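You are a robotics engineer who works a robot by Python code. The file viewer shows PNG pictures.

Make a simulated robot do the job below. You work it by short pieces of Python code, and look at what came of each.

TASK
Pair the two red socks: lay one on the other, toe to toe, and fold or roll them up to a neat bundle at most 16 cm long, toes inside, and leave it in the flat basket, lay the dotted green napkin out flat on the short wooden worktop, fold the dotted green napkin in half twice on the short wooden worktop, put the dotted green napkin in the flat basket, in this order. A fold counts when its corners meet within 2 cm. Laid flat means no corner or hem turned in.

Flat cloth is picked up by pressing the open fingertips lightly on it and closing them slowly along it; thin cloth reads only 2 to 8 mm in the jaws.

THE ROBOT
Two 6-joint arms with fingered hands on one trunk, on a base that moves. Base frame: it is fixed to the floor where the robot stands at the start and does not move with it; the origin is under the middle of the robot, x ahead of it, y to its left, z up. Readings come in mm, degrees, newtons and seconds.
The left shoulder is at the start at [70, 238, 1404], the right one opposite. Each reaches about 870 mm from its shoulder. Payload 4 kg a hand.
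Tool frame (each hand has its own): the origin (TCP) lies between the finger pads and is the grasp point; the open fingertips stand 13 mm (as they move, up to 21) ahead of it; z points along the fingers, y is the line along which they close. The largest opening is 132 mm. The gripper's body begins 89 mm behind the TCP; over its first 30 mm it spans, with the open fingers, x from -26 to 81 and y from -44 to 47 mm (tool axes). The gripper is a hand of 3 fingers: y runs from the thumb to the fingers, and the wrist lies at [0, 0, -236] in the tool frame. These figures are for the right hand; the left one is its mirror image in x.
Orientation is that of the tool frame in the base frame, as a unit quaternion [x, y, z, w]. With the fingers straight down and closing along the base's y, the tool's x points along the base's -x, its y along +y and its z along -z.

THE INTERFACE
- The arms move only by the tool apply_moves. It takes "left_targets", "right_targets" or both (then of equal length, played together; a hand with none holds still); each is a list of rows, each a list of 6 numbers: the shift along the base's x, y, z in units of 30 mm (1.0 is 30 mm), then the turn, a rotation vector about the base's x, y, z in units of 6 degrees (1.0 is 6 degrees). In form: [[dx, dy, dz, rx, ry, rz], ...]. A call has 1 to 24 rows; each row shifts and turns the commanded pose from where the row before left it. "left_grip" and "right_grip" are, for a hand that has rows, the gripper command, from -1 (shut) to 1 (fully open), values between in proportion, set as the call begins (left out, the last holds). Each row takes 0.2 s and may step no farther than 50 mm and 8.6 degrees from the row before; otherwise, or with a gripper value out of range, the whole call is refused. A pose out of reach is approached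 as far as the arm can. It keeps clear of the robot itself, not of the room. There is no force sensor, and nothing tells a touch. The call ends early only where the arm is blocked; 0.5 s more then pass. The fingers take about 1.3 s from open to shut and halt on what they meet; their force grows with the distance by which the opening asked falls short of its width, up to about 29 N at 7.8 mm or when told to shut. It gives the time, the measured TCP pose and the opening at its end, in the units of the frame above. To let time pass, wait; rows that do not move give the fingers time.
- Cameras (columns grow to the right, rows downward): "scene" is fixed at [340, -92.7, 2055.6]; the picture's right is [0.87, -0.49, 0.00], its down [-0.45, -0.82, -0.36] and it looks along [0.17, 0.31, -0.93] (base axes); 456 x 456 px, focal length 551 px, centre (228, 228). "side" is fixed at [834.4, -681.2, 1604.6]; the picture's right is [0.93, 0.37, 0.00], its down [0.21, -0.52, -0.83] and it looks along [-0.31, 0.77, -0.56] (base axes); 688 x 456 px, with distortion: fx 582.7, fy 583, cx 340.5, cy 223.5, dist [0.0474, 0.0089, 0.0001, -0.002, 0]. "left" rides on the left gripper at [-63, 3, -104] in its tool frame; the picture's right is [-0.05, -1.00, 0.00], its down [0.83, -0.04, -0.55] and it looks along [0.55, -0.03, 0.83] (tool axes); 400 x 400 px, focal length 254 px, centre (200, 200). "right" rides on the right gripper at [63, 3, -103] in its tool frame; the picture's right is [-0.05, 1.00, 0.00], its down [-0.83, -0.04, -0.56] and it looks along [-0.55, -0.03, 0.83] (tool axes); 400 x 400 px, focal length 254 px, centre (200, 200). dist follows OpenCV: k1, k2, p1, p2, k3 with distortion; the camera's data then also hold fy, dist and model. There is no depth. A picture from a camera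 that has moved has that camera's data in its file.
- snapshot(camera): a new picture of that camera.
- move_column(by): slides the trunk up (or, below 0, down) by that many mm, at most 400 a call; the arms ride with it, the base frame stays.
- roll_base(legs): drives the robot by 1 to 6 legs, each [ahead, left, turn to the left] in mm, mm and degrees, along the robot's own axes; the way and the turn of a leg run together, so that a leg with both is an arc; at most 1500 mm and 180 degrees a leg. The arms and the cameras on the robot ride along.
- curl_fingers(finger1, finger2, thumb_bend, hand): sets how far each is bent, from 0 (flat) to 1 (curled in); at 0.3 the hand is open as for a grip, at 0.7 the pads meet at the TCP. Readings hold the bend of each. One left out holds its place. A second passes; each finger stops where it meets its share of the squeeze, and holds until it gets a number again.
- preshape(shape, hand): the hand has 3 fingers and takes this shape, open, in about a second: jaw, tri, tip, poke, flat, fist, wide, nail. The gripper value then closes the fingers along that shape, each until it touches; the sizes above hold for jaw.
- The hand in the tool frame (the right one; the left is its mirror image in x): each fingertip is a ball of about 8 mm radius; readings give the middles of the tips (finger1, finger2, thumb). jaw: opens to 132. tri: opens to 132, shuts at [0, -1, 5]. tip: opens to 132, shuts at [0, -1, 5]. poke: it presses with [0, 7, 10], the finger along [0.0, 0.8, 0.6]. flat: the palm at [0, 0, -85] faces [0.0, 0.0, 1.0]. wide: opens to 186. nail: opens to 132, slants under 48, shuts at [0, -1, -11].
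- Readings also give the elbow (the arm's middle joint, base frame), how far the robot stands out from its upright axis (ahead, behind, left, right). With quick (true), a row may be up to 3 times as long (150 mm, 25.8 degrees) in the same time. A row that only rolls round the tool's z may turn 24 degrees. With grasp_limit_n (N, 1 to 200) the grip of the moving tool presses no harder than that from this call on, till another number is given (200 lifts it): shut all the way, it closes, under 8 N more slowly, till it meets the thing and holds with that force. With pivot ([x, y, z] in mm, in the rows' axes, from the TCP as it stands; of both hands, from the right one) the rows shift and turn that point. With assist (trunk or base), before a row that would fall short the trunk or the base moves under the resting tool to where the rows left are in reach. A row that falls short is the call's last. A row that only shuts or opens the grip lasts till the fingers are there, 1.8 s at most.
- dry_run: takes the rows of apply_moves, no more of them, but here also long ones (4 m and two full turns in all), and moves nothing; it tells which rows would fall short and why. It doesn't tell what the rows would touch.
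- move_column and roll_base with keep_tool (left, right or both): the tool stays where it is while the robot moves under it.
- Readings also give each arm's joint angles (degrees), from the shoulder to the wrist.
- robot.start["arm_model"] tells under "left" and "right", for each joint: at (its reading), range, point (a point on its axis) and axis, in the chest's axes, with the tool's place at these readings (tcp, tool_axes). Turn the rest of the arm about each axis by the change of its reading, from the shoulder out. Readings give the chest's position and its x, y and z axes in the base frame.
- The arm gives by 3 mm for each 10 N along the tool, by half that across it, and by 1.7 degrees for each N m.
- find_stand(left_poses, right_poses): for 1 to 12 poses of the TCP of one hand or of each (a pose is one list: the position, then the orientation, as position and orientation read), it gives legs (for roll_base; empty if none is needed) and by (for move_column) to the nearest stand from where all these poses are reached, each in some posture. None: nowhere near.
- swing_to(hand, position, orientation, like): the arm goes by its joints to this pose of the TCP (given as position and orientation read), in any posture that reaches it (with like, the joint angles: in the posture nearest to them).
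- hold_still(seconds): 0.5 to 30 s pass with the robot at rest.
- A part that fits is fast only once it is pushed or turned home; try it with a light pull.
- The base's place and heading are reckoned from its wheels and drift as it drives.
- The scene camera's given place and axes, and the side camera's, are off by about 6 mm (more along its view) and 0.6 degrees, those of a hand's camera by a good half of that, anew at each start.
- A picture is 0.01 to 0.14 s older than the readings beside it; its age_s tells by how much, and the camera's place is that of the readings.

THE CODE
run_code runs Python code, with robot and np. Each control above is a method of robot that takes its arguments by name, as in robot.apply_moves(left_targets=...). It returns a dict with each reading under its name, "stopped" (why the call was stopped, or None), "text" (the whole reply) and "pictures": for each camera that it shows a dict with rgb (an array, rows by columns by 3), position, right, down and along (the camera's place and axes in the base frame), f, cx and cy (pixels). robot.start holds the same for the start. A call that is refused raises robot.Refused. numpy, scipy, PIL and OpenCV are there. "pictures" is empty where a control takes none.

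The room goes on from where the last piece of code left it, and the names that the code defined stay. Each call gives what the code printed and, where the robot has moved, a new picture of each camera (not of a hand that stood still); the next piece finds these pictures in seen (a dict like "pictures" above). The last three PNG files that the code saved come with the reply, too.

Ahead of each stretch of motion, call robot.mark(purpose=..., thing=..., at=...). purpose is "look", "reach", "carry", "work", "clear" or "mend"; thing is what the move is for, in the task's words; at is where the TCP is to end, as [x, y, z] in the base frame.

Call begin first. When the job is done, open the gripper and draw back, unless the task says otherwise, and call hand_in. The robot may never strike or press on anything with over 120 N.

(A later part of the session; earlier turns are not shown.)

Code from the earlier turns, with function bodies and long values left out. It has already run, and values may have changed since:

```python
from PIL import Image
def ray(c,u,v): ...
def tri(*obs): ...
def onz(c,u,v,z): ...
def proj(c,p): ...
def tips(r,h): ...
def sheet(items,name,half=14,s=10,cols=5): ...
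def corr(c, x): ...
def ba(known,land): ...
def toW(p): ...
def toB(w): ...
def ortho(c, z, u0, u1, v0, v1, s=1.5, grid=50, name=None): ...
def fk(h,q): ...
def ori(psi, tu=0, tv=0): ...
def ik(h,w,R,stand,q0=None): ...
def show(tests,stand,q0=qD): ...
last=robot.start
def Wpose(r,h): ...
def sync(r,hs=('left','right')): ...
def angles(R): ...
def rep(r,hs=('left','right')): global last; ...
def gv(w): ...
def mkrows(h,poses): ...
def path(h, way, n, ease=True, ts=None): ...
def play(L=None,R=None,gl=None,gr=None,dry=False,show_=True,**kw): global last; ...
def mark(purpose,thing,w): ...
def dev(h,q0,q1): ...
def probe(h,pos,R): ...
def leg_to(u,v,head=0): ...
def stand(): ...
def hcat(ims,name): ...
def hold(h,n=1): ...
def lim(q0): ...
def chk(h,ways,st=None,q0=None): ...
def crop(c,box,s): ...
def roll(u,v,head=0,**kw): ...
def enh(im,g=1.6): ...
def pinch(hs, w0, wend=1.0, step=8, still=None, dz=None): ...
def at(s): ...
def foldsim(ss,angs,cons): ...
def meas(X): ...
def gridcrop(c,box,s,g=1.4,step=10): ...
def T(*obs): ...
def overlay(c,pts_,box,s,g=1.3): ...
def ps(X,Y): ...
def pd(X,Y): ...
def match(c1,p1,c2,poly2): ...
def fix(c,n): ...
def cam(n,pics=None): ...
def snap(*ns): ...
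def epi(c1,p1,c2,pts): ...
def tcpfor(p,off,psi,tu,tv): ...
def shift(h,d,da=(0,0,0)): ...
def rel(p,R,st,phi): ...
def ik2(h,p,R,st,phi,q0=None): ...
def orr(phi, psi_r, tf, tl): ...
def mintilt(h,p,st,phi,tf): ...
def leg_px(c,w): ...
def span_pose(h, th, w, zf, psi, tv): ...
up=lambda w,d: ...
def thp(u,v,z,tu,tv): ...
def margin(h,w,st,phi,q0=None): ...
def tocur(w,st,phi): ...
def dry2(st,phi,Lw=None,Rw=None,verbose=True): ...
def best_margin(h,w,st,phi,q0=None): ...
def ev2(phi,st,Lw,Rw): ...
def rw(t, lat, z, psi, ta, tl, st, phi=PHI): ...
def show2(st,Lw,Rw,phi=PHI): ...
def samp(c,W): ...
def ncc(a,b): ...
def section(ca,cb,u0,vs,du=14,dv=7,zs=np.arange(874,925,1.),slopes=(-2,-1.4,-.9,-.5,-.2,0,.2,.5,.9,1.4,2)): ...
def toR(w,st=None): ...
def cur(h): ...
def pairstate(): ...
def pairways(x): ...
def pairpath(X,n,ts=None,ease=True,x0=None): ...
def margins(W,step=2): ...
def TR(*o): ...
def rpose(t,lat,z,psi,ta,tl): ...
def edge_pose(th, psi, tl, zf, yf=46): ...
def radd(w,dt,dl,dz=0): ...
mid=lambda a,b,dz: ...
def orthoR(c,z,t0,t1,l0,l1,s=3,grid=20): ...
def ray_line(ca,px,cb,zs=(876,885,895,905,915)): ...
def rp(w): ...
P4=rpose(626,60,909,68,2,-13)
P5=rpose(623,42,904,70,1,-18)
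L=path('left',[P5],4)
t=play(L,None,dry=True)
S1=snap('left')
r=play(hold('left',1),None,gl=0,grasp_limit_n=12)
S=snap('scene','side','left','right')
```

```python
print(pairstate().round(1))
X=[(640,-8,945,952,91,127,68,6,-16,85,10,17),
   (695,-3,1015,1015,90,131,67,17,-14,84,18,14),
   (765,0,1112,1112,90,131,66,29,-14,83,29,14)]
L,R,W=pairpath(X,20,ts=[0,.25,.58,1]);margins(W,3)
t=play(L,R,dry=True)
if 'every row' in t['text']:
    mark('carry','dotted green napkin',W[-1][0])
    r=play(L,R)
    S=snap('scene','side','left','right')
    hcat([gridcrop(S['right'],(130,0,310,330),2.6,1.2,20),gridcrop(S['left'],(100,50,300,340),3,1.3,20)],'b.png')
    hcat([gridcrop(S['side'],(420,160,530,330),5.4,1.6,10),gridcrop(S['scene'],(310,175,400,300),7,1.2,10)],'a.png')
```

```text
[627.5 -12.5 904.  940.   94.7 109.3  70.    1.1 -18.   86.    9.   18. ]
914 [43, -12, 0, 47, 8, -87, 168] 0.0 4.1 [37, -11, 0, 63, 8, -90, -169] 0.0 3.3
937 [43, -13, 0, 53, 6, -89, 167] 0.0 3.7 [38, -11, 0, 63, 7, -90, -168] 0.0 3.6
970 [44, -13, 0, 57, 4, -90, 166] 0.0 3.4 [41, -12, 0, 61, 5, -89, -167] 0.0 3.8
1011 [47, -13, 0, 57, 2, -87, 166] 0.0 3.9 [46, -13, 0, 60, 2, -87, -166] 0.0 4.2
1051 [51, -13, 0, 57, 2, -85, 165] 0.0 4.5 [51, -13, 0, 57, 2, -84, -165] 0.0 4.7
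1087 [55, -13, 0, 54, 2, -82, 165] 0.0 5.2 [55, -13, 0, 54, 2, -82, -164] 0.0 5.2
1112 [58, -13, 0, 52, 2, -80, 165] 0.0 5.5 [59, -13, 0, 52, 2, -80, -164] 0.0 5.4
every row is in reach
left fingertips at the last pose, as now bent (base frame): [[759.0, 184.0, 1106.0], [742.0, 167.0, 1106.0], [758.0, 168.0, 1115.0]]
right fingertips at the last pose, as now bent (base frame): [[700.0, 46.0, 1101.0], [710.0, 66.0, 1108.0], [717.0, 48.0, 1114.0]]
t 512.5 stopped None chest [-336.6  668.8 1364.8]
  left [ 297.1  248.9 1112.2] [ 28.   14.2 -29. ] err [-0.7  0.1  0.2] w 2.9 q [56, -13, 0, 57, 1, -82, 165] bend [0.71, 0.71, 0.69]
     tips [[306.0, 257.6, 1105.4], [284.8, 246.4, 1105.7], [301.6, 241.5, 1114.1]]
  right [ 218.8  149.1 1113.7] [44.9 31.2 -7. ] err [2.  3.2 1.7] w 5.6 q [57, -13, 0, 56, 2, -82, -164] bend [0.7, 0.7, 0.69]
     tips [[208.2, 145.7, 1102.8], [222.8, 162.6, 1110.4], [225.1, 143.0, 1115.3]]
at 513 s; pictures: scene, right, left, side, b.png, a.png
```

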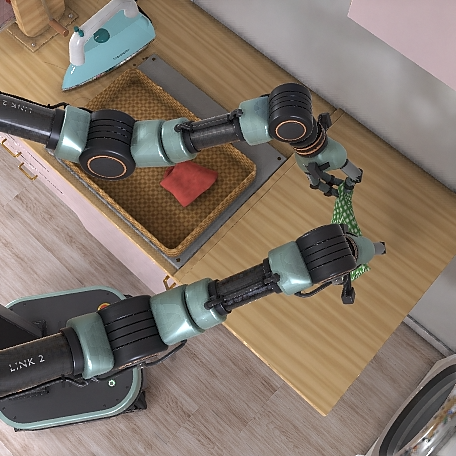

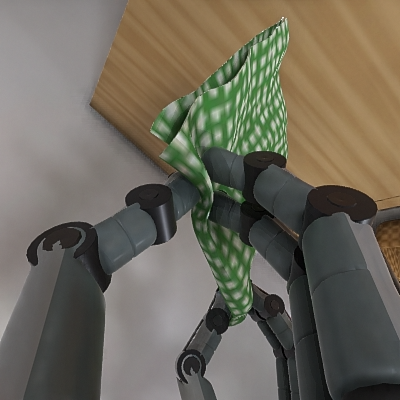

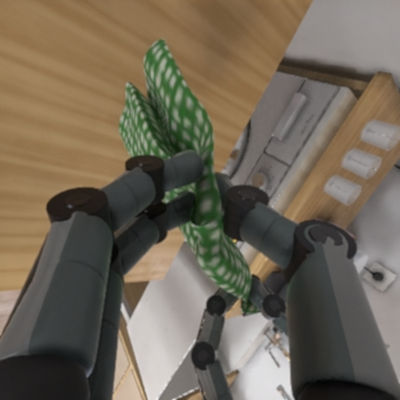

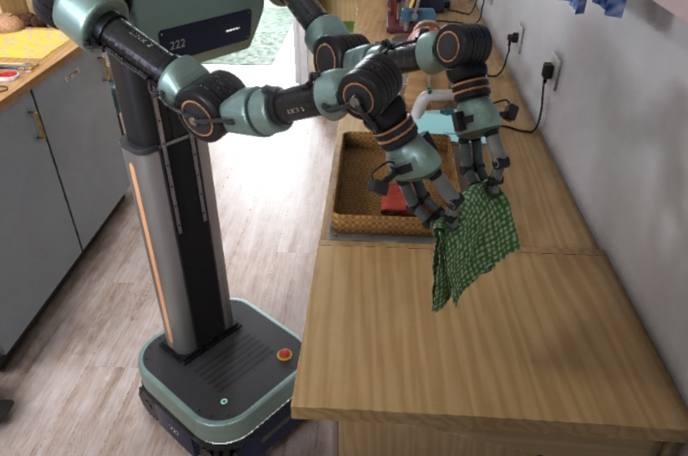

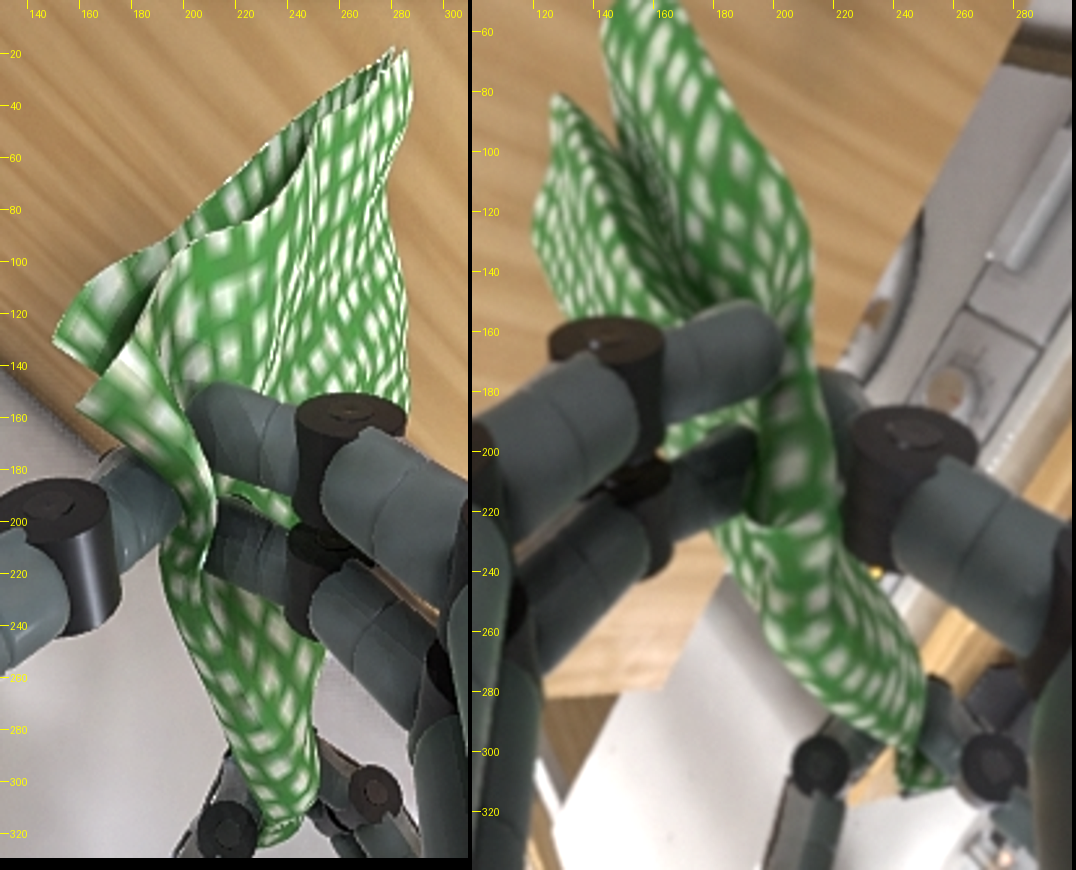

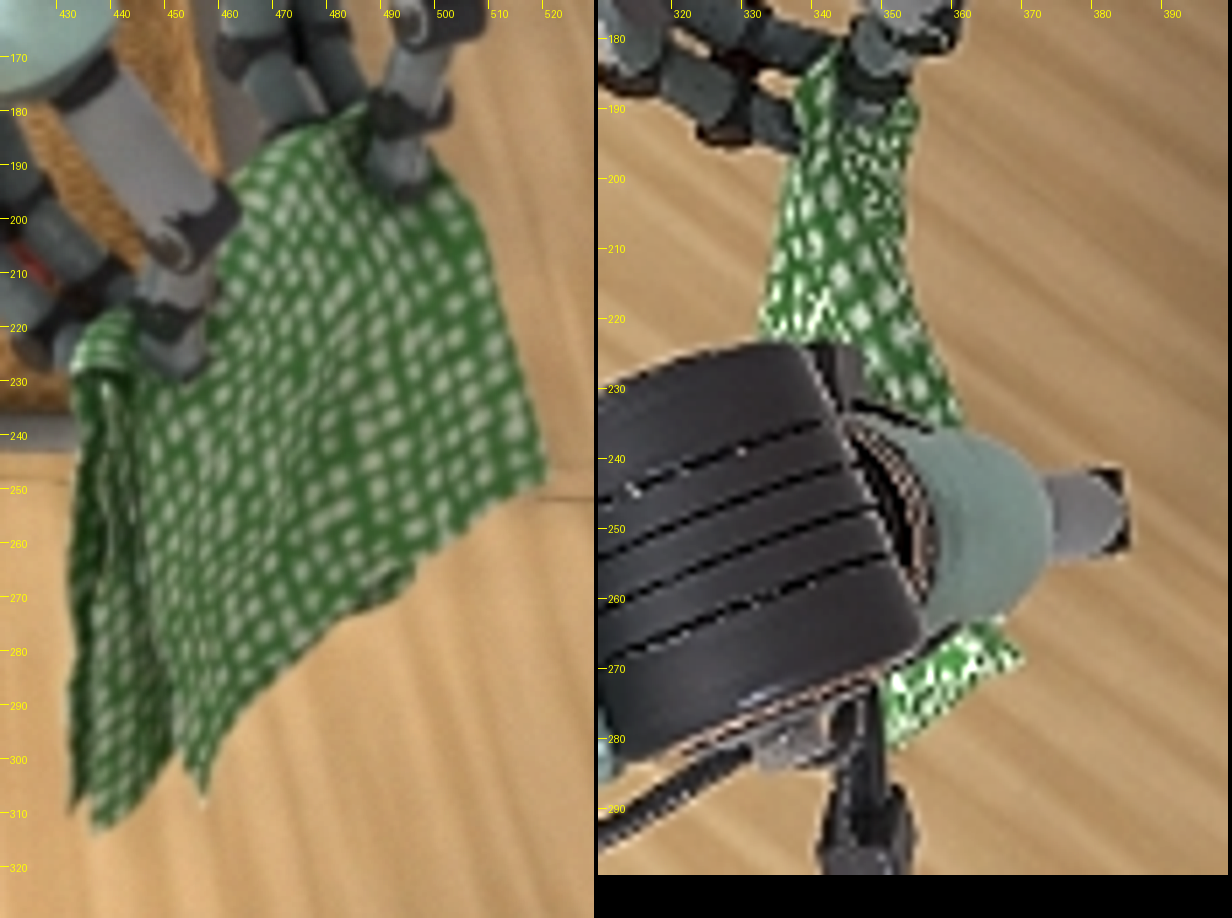

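```python
print('B1',TR((S['right'],286,19),(S['side'],433,311))[::2],'B2',TR((S['right'],281,17),(S['side'],437,313))[::2])
print('T',TR((S['scene'],370,268.5),(S['side'],457,309))[::2],TR((S['right'],150,130),(S['side'],457,309))[::2])
print('T tube',TR((S['left'],160,39),(S['side'],521,248))[::2])
for z in (955,965,975): print('B tube',z,toR((*toW(onz(S['left'],128,80,z)),0,0,0))[:3].round(1))
hcat([ortho(S['scene'],878,-20,400,440,1000,1.25),ortho(S['scene'],922,-20,400,440,1000,1.25)],'a.png')
```

```text
B1 (array([763.9, -77. , 948.2]), [2.4, 2.4]) B2 (array([769.6, -76.6, 946.1]), [4.3, 4.3])
T (array([810.5, -66. , 978.4]), [7.8, 7.8]) (array([ 828. ,  -79.3, 1036.2]), [37.8, 37.8])
T tube (array([ 816.5,  104.2, 1004.2]), [1.9, 1.9])
B tube 955 [791.6  75.4 955. ]
B tube 965 [789.3  78.4 965. ]
B tube 975 [787.   81.5 975. ]
at 513 s; pictures: a.png
```

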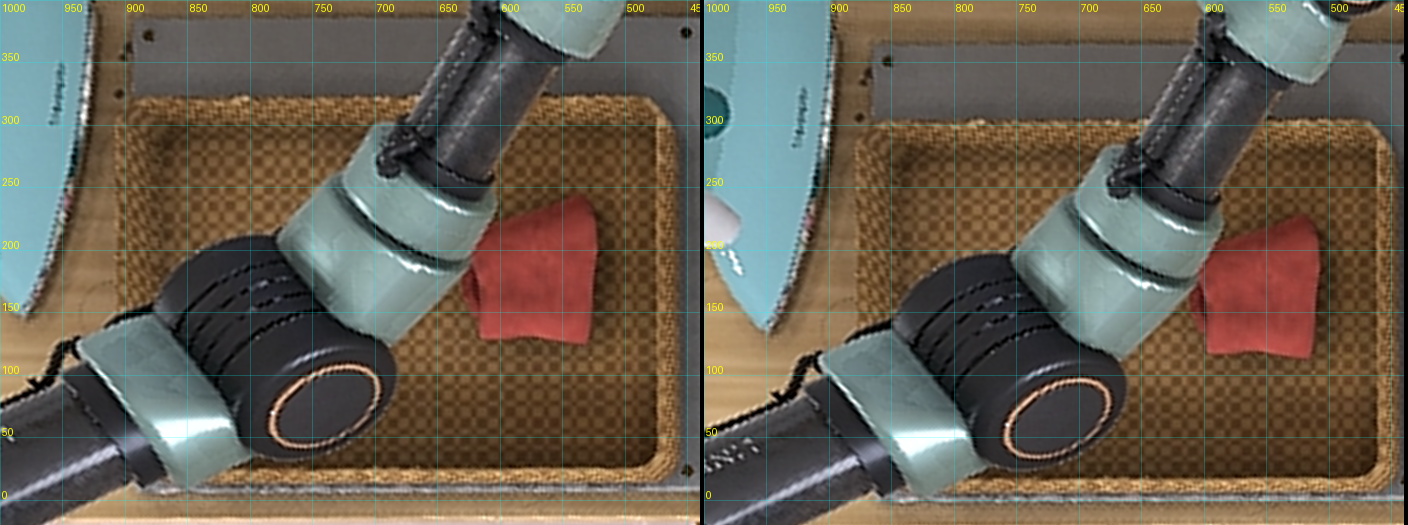

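```python
mark('carry','dotted green napkin',(295,748,1112))
r=roll(-470,750,0)
S=snap('scene','side','left','right')
hcat([crop(S['right'],(0,0,400,400),1.7),crop(S['left'],(0,0,400,400),1.7)],'b.png')
print(pairstate().round(1))
```

```text
t 515.7 stopped None chest [-457.3  749.5 1366.1]
  left [ 297.6  827.1 1112.4] [ 67.3  29.4 -13.5] err [0. 0. 0.] w 2.9 q [56, -13, 0, 57, 1, -82, 165] bend [0.71, 0.71, 0.69]
     tips [[299.0, 839.4, 1105.6], [289.7, 817.4, 1105.9], [305.8, 824.2, 1114.4]]
  right [ 300.5  699.7 1112.1] [84.4 28.6 14.4] err [0. 0. 0.] w 5.6 q [56, -13, 0, 56, 2, -82, -164] bend [0.7, 0.7, 0.69]
     tips [[294.5, 690.2, 1101.2], [295.1, 712.6, 1108.8], [309.2, 699.0, 1113.7]]
stand (array([-464.3,  749.7, 1366.1]), np.float64(1.0999999999999979))
[ 763.5   -0.9 1112.4 1112.1   90.2  127.5   66.2   29.1  -14.1   83.3   28.9   13.9]
at 516 s; pictures: scene, right, left, side, b.png
```

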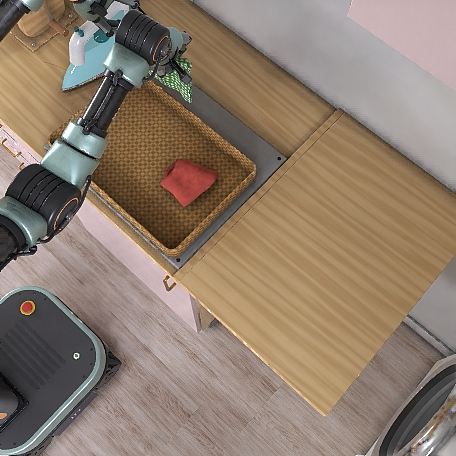

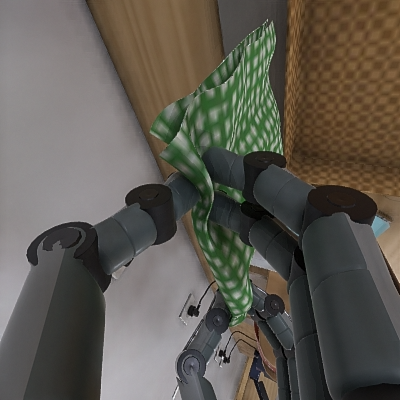

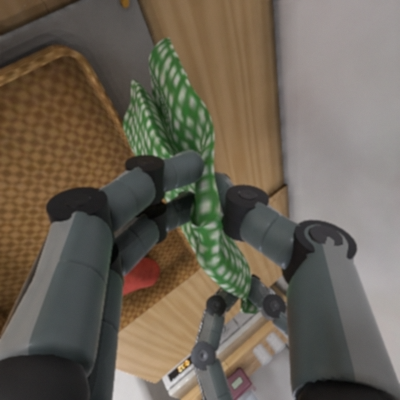

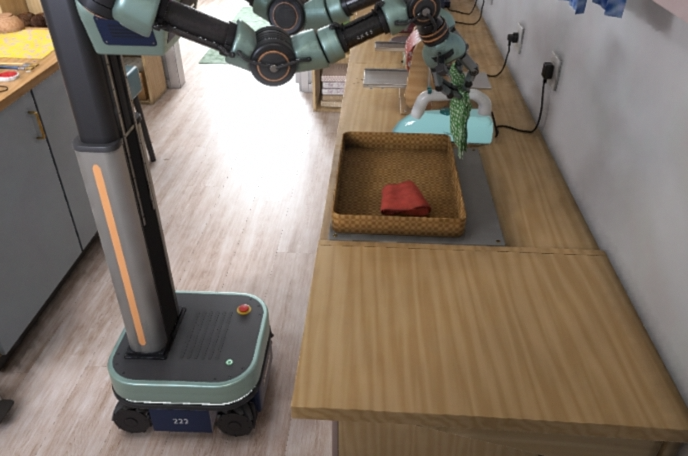

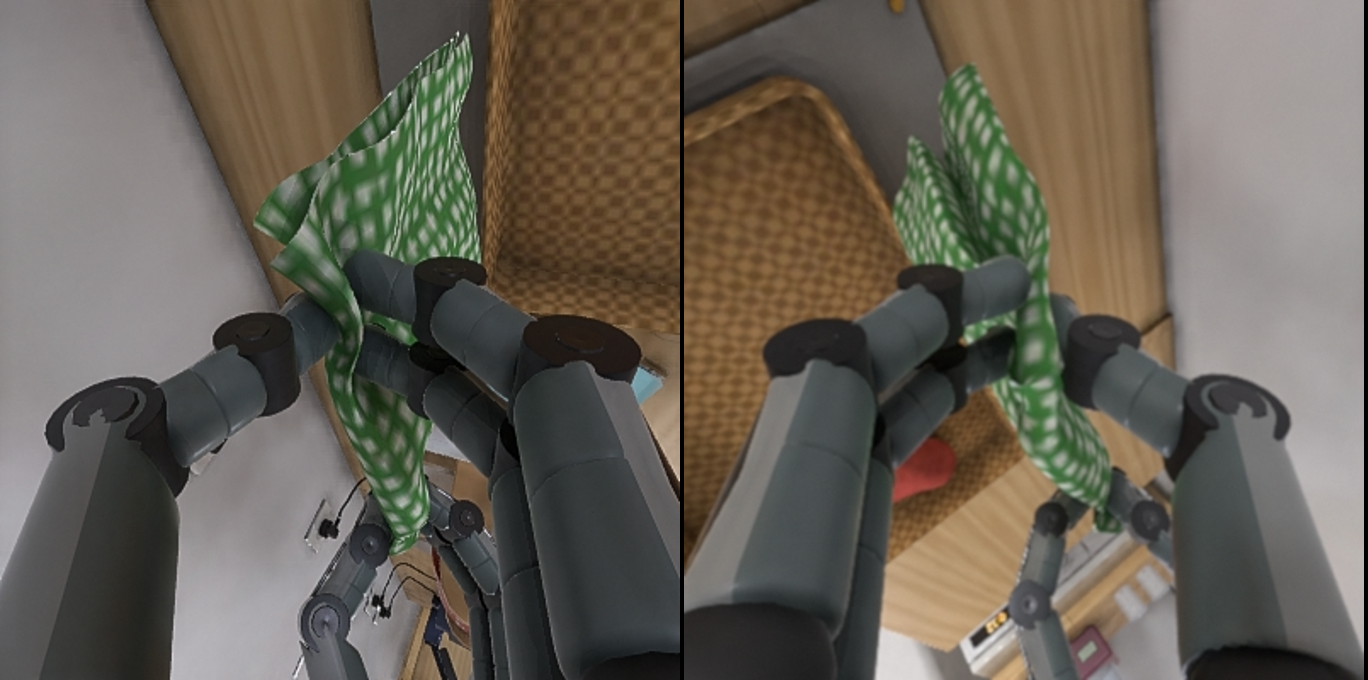

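```python
hcat([ortho(S['left'],922,100,400,600,950,1.7),ortho(S['right'],922,100,400,600,950,1.7)],'b.png')
hcat([gridcrop(S['side'],(425,40,500,170),7,1.5,10),gridcrop(S['scene'],(145,30,210,115),10,1.2,10)],'a.png')
ortho(S['scene'],922,-20,400,440,1000,1.6,name='c.png')
for h in('left','right'):
    print(h,proj(S['side'],tips(last,h)).round(1).tolist(),proj(S['scene'],tips(last,h)).round(1).tolist())
```

```text
left [[456.4, 71.9], [453.5, 74.8], [460.3, 70.6]] [[130.8, 22.1], [134.7, 30.1], [137.4, 21.3]]
right [[460.5, 96.5], [460.1, 89.7], [467.3, 89.9]] [[178.7, 63.6], [171.0, 55.1], [180.2, 53.2]]
at 516 s; pictures: b.png, a.png, c.png
```

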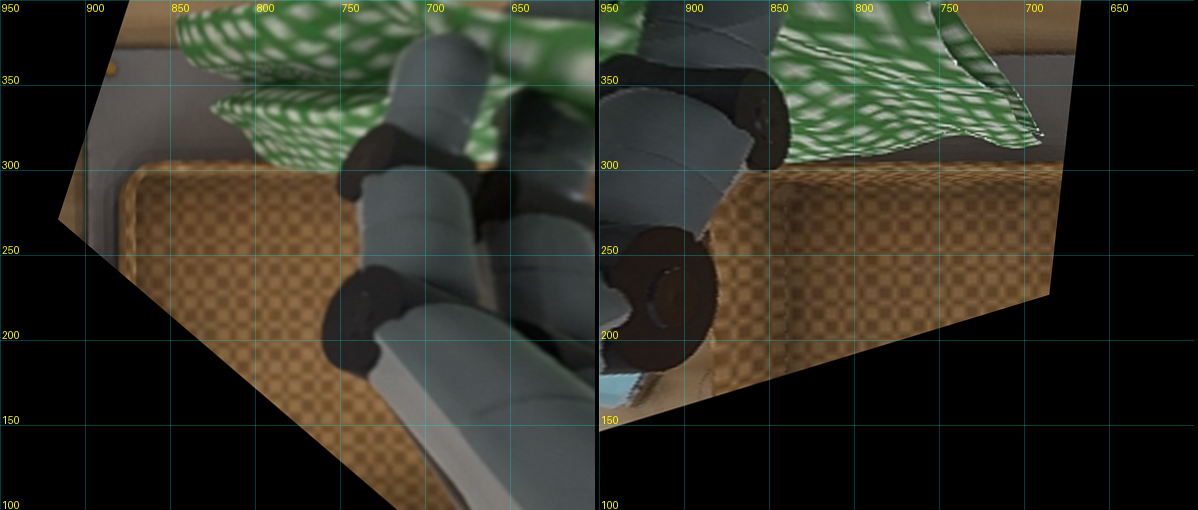

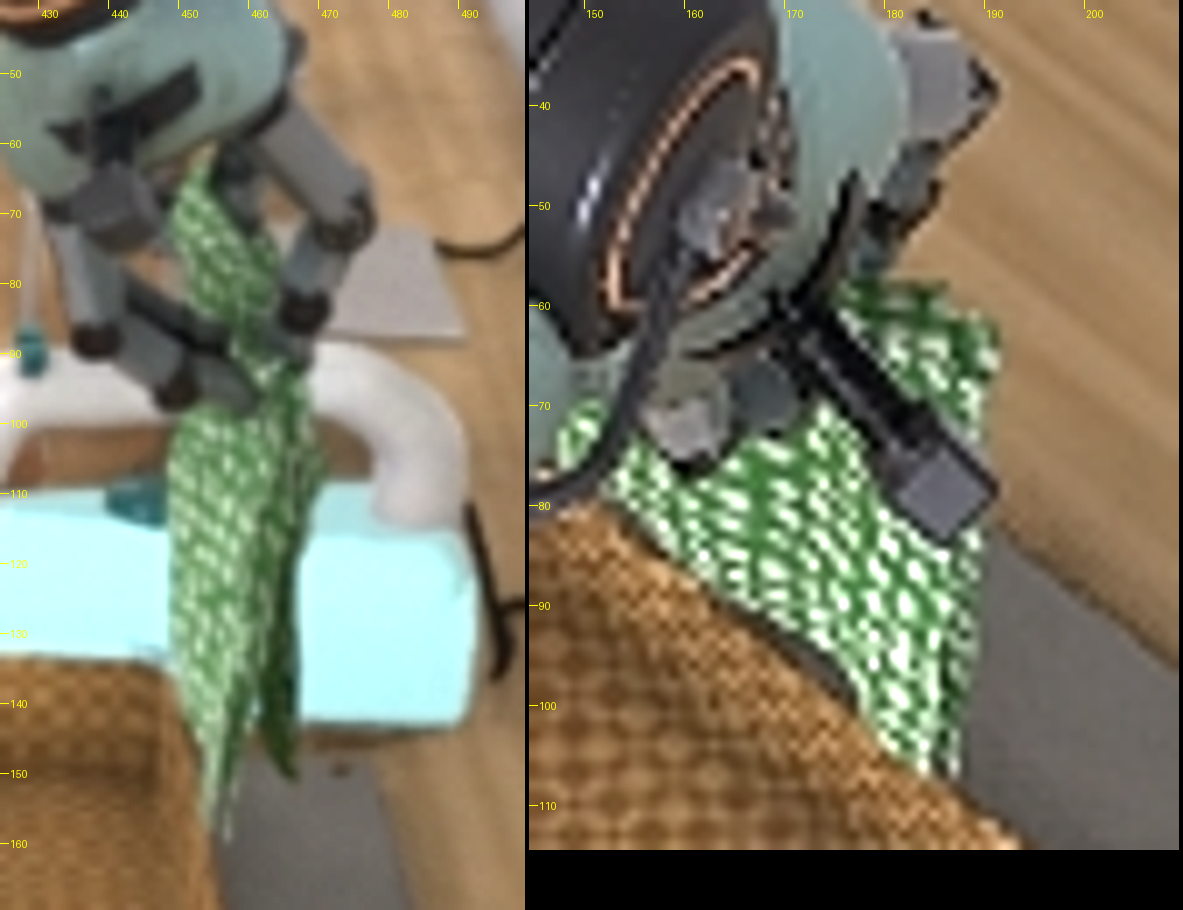

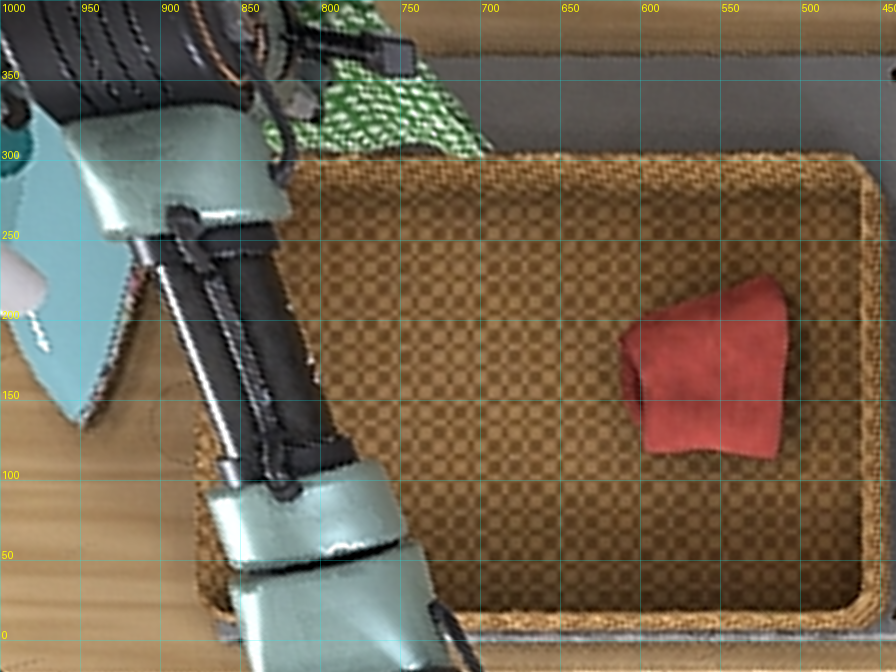

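```python
X=[(750,-9,1082,1087,89,130,66,27,-15,83,27,13),
   (741,-14,1040,1048,88,131,66,23,-16,83,23,12),
   (661,-16,968,973,86,131,67,9,-18,84,9,12),
   (581,-16,904,904,85,131,68,-5,-19,84,-5,13)]
L,R,W=pairpath(X,23,ts=[0,.13,.28,.64,1]);margins(W,3)
t=play(L,R,dry=True)
if 'every row' in t['text']:
    mark('carry','dotted green napkin',W[-1][0])
    r=play(L,R)
    S=snap('scene','side','left','right')
    hcat([crop(S['side'],(320,110,480,240),5),ortho(S['scene'],882,0,330,580,910,1.7)],'a.png')
    hcat([crop(S['right'],(0,0,400,400),1.7),crop(S['left'],(0,0,400,400),1.7)],'b.png')
```

```text
1100 [56, -13, 0, 53, 2, -80, 165] 0.0 4.9 [56, -13, 0, 54, 2, -81, -164] 0.0 5.3
1071 [55, -13, 0, 52, 3, -79, 165] 0.0 4.8 [54, -12, 0, 55, 1, -82, -165] 0.0 5.6
1032 [55, -12, 0, 45, 5, -76, 165] 0.0 5.6 [54, -12, 0, 50, 2, -81, -165] 0.0 6.2
999 [52, -12, 0, 47, 7, -81, 165] 0.0 5.4 [49, -12, 0, 53, 2, -86, -166] 0.0 5.7
969 [47, -12, 0, 51, 8, -87, 165] 0.0 4.9 [44, -12, 0, 57, 2, -92, -166] 0.0 4.8
941 [44, -12, 0, 51, 9, -90, 166] 0.0 4.6 [41, -12, 0, 58, 3, -95, -166] 0.0 3.8
919 [42, -12, 0, 51, 10, -92, 166] 0.0 4.2 [39, -12, 0, 58, 4, -97, -166] 0.0 3.3
904 [40, -12, 0, 50, 11, -94, 166] 0.0 3.9 [37, -12, 0, 57, 4, -98, -166] 0.0 3.1
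every row is in reach
left fingertips at the last pose, as now bent (base frame): [[412.0, 664.0, 897.0], [411.0, 642.0, 905.0], [426.0, 653.0, 903.0]]
right fingertips at the last pose, as now bent (base frame): [[442.0, 514.0, 899.0], [438.0, 537.0, 904.0], [457.0, 529.0, 901.0]]
t 522.7 stopped None chest [-458.3  748.  1365.5]
  left [118.6 810.4 903.5] [ 69.4  -4.6 -19. ] err [-2.8  0.2 -0.5] w 2.9 q [38, -12, 0, 55, 10, -96, 167] bend [0.71, 0.71, 0.69]
     tips [[116.3, 822.0, 895.8], [108.9, 800.6, 902.8], [126.4, 806.9, 900.9]]
  right [112.5 680.5 903.4] [85.3 -5.2 13.3] err [ 0.   1.1 -0.6] w 5.7 q [35, -12, 0, 61, 4, -100, -166] bend [0.7, 0.7, 0.69]
     tips [[103.6, 669.9, 897.7], [105.0, 692.8, 903.6], [120.7, 680.5, 900.0]]
at 523 s; pictures: scene, right, left, side, a.png, b.png
```

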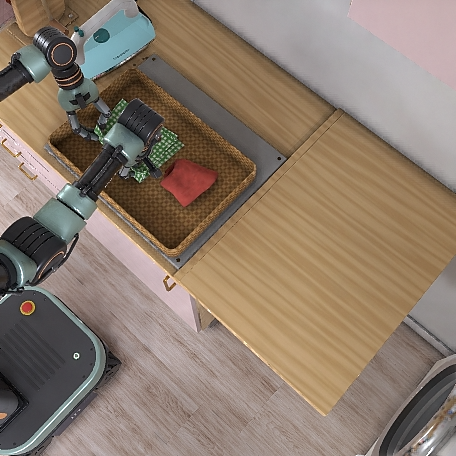

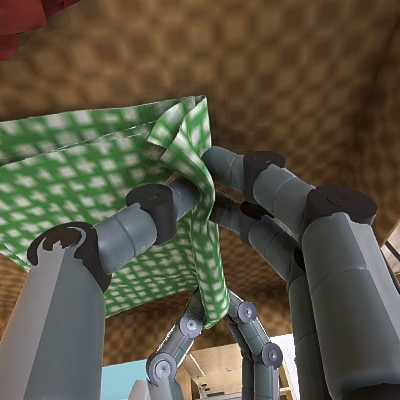

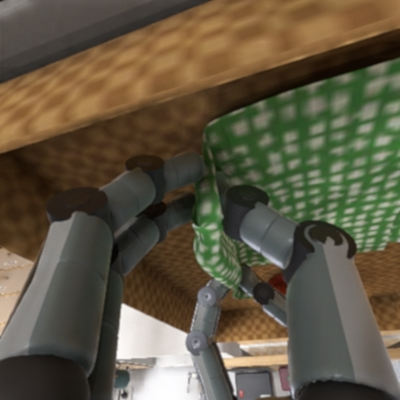

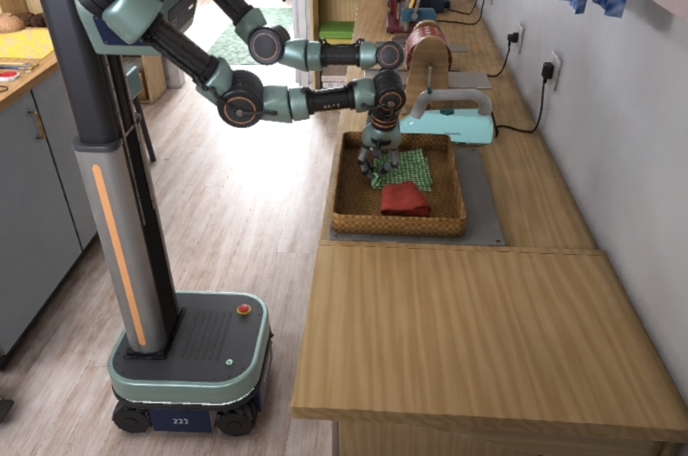

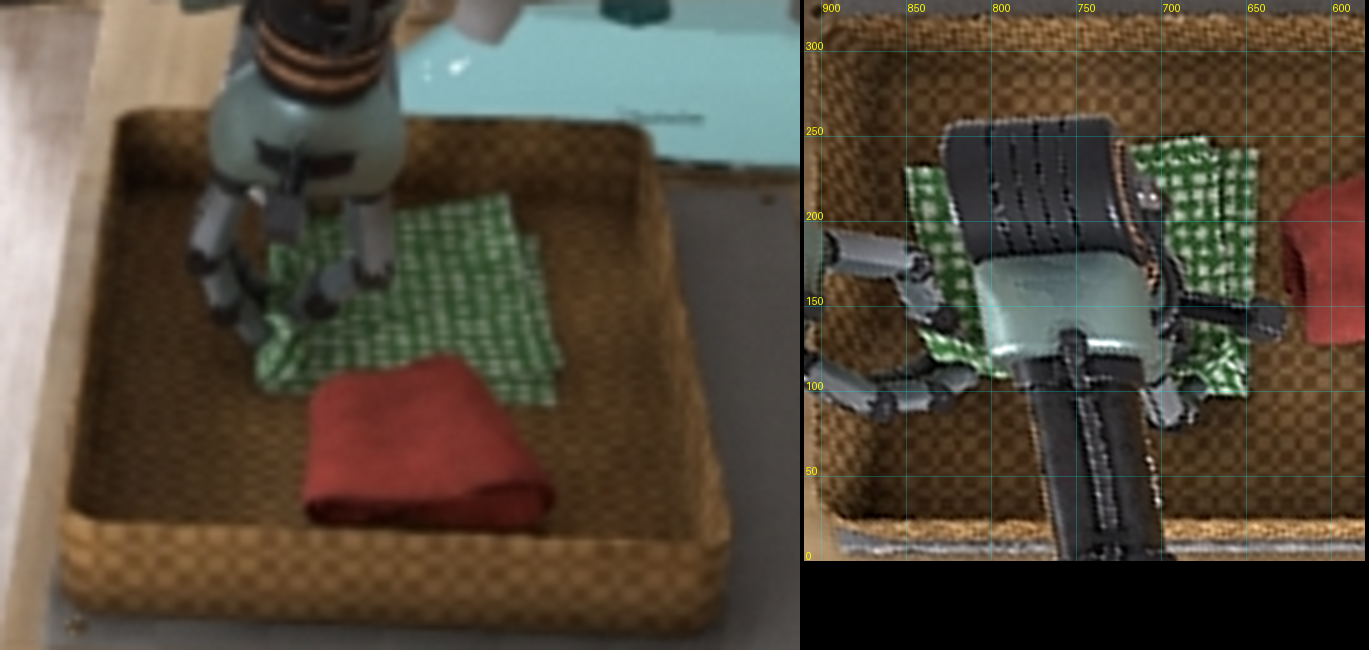

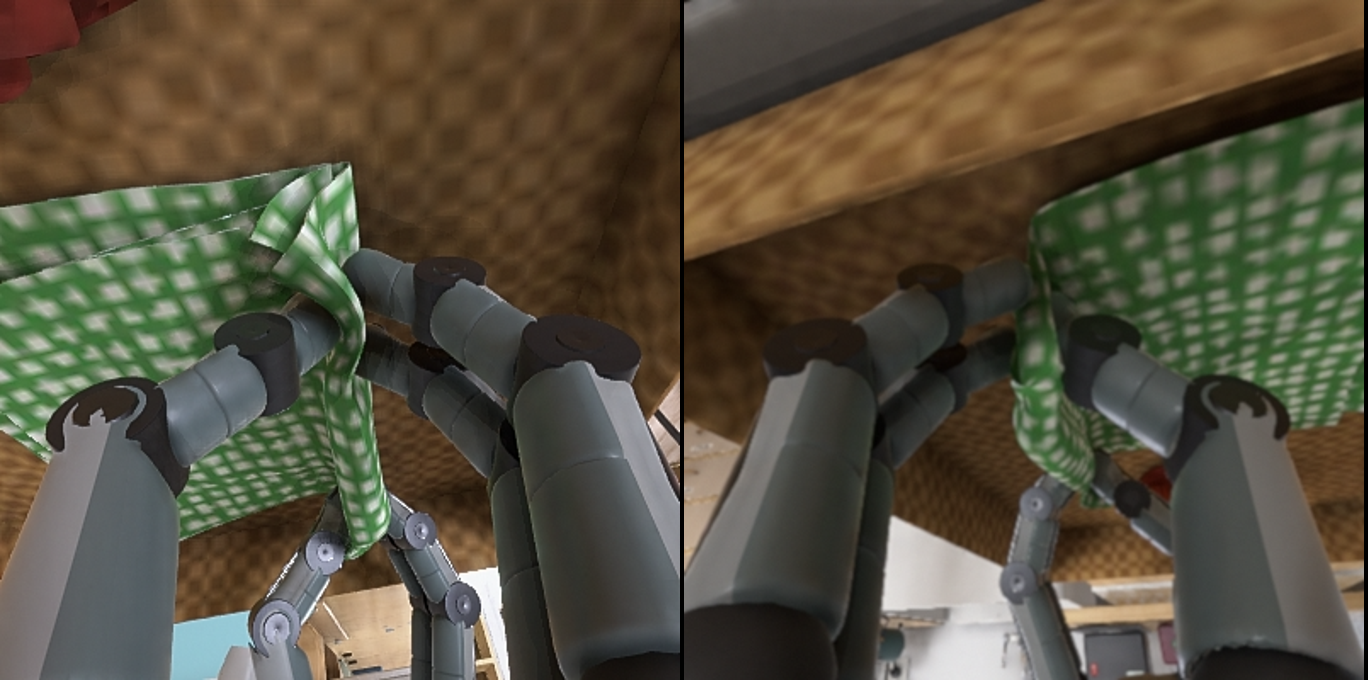

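```python
hcat([gridcrop(S['side'],(365,140,445,200),16,1.4,5)],'a.png')
hcat([gridcrop(S['scene'],(95,90,195,185),10,1.2,10)],'b.png')
```

```text
at 523 s; pictures: a.png, b.png
```

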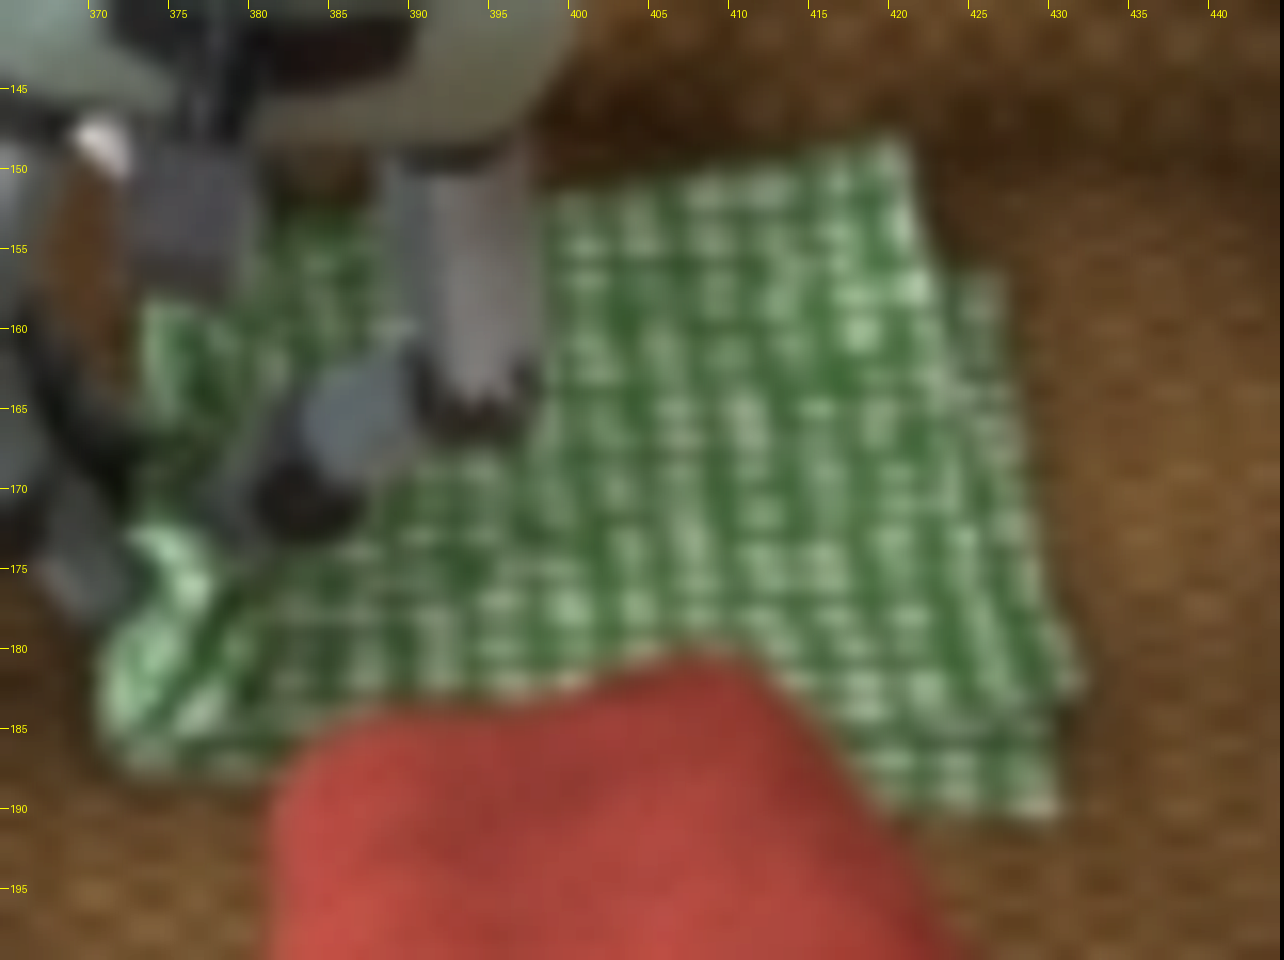

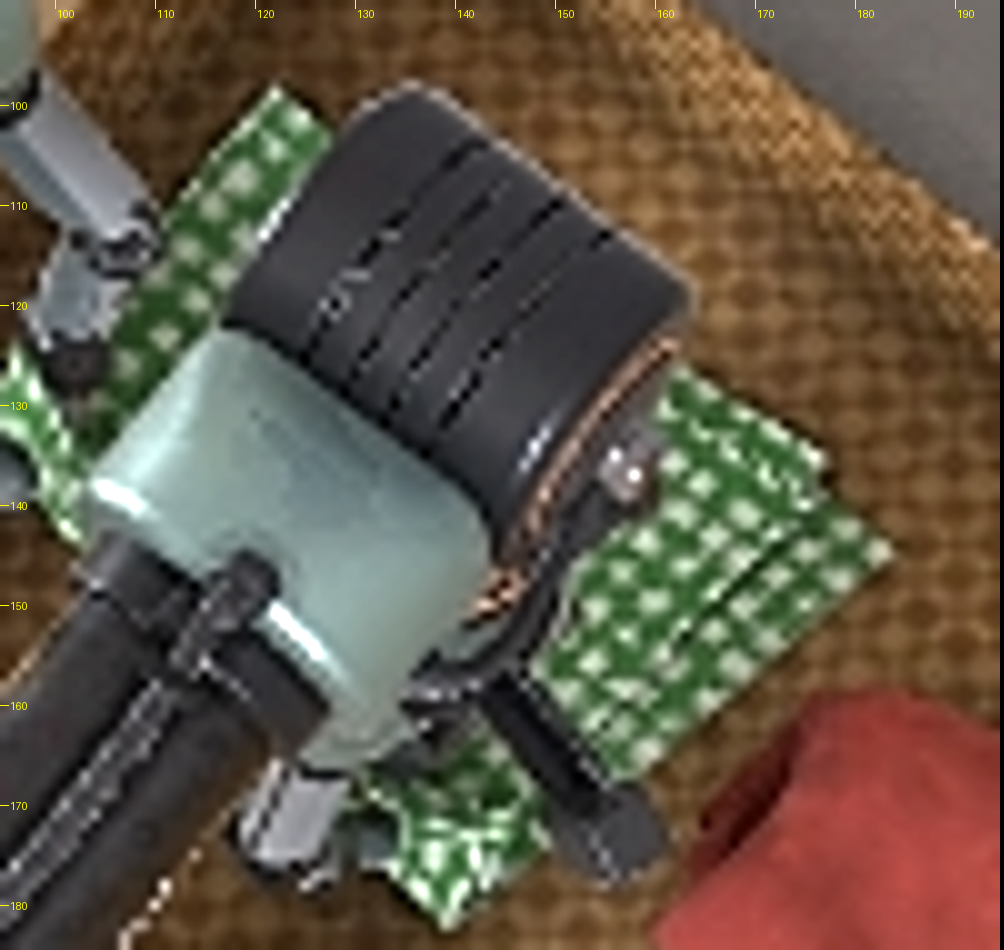

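```python
for n,a,b in[('T2',(432.3,182.5),(177.5,135.3)),('T1',(428.7,183.8),(175,140)),('B',(430.8,190.8),(184,144.7)),('Ttube',(421,147.7),(122,98))]:
    print(n,toW(onz(S['side'],*a,882)).round(1),toW(onz(S['scene'],*b,882)).round(1),T((S['side'],*a),(S['scene'],*b)))
print('Btube',toW(onz(S['side'],427,156.3,884)).round(1))
hcat([gridcrop(S['right'],(0,80,230,290),4,1.5,20)],'a.png')
hcat([ortho(S['right'],882,80,260,620,860,4)],'b.png')
hcat([ortho(S['left'],888,80,260,620,880,4)],'c.png')
```

```text
T2 [249.3 678.3 882. ] [250.1 673.  882. ] (array([248.5, 671. , 886.2]), [0.0, 0.0])
T1 [240.1 671.3 882. ] [236.6 668.2 882. ] (array([238.2, 668.3, 882.9]), [1.8, 1.8])
B [243.2 637.9 882. ] [242.2 643.  882. ] (array([243.9, 644.9, 877.8]), [0.1, 0.1])
Ttube [230.2 867.3 882. ] [231.6 850.4 882. ] (array([227.9, 843.2, 893.8]), [0.4, 0.4])
Btube [243.5 813.5 884. ]
at 523 s; pictures: a.png, b.png, c.png
```

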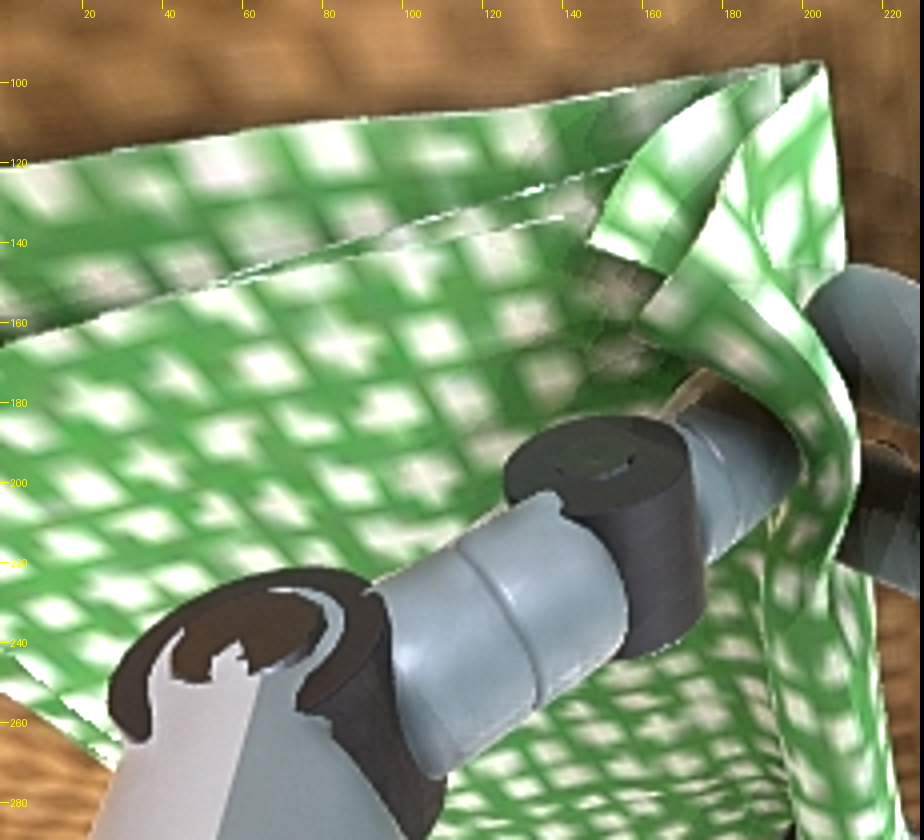

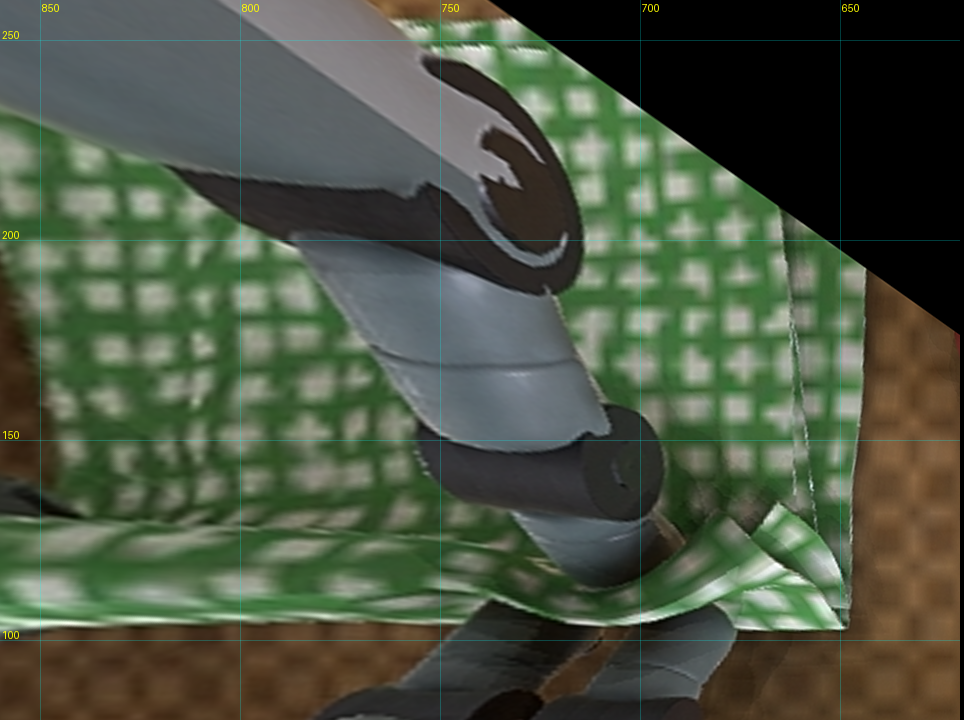

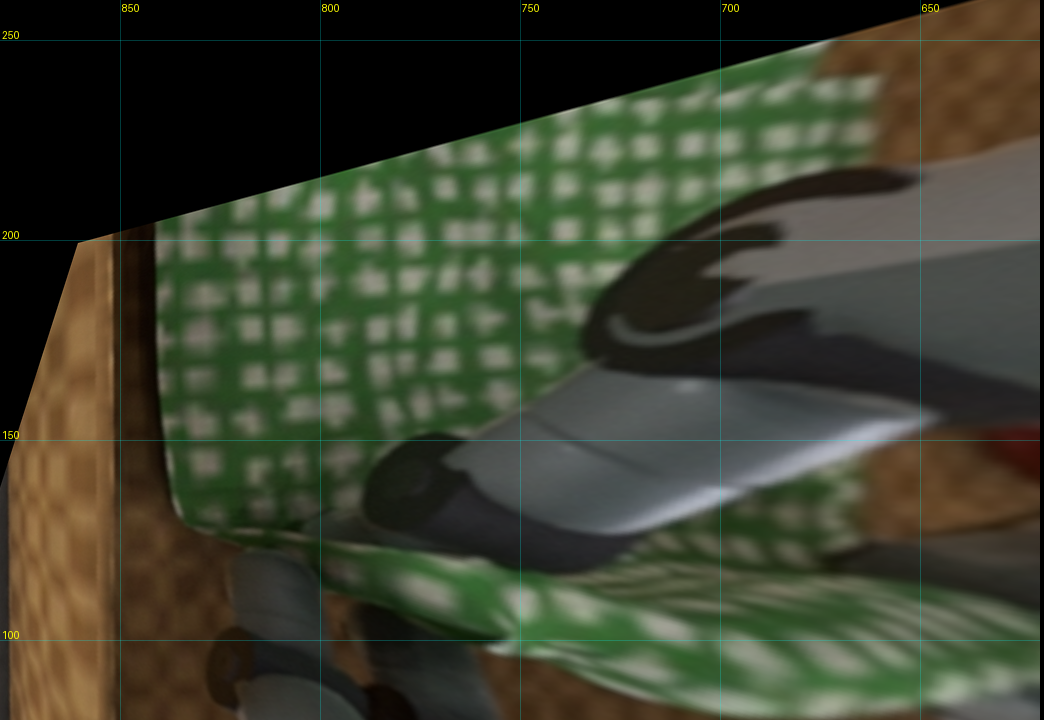

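```python
snap('scene','side','left','right')
print(cur('left'),cur('right'))
```

```text
(np.float64(121.40068574150915), np.float64(810.1729952409132), np.float64(904.0), np.float64(69.09999999999998), np.float64(-4.63432715501412), np.float64(-19.092485742309684)) (np.float64(112.49068266436164), np.float64(679.476354713449), np.float64(904.0), np.float64(85.1), np.float64(-5.2486453118041885), np.float64(12.90161704558293))
at 523 s; pictures: none, as the robot has not moved
```

```python
a=ortho(S['scene'],885,0,320,440,900,2.0);b=ortho(S['side'],885,0,320,440,900,2.0)
hcat([a,b],'a.png')
hcat([Image.fromarray(S['left']['rgb']).resize((800,800),Image.BICUBIC),Image.fromarray(S['right']['rgb']).resize((800,800),Image.BICUBIC)],'b.png')
hcat([Image.fromarray(S['scene']['rgb']).resize((912,912),Image.BICUBIC),Image.fromarray(S['side']['rgb']).resize((1376,912),Image.BICUBIC)],'c.png')
print({k:v for k,v in last.items() if k not in('pictures','text')})
```

```text
{'stopped': None, 'clock': 522.7, 'left_position': [415.0, 653.3, 903.5], 'left_orientation': [-0.678, 0.715, -0.131, -0.108], 'left_grip_width': 2.9, 'left_shape': 'jaw', 'left_bend': [0.71, 0.71, 0.69], 'left_fingertips': [[-12.0, 6.5, 3.7], [11.6, 5.7, 4.6], [-0.5, -8.4, 3.0]], 'left_joint angles': [38.3, -12.3, 0.0, 54.8, 9.8, -96.0, 166.8], 'left_elbow': [96.4, 673.8, 1138.8], 'right_position': [448.5, 527.7, 903.4], 'right_orientation': [0.776, -0.618, -0.121, -0.027], 'right_grip_width': 5.7, 'right_shape': 'jaw', 'right_bend': [0.7, 0.7, 0.69], 'right_fingertips': [[12.4, 7.5, 3.9], [-11.3, 8.3, 3.3], [0.0, -8.5, 2.6]], 'right_joint angles': [35.4, -11.8, 0.0, 61.1, 4.3, -100.0, -166.3], 'right_elbow': [197.2, 345.3, 1128.3], "left joints allow a turn about the tool's z of": [330.0, 0.0], "right joints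 allow a turn about the tool's z of": [330.0, 0.0], 'trunk travel left (down, up)': [-811.0, 129.0], 'robot x, y, heading': [-122.2, 419.2, 18.7], 'stands out': [649.0, 259.0, 303.0, 303.0], 'chest position': [-116.0, 419.4, 1365.5], 'chest axes': [[0.9465, 0.3228, -0.003], [-0.3228, 0.9465, 0.0001], [0.0029, 0.0009, 1.0]]}
at 523 s; pictures: a.png, b.png
```

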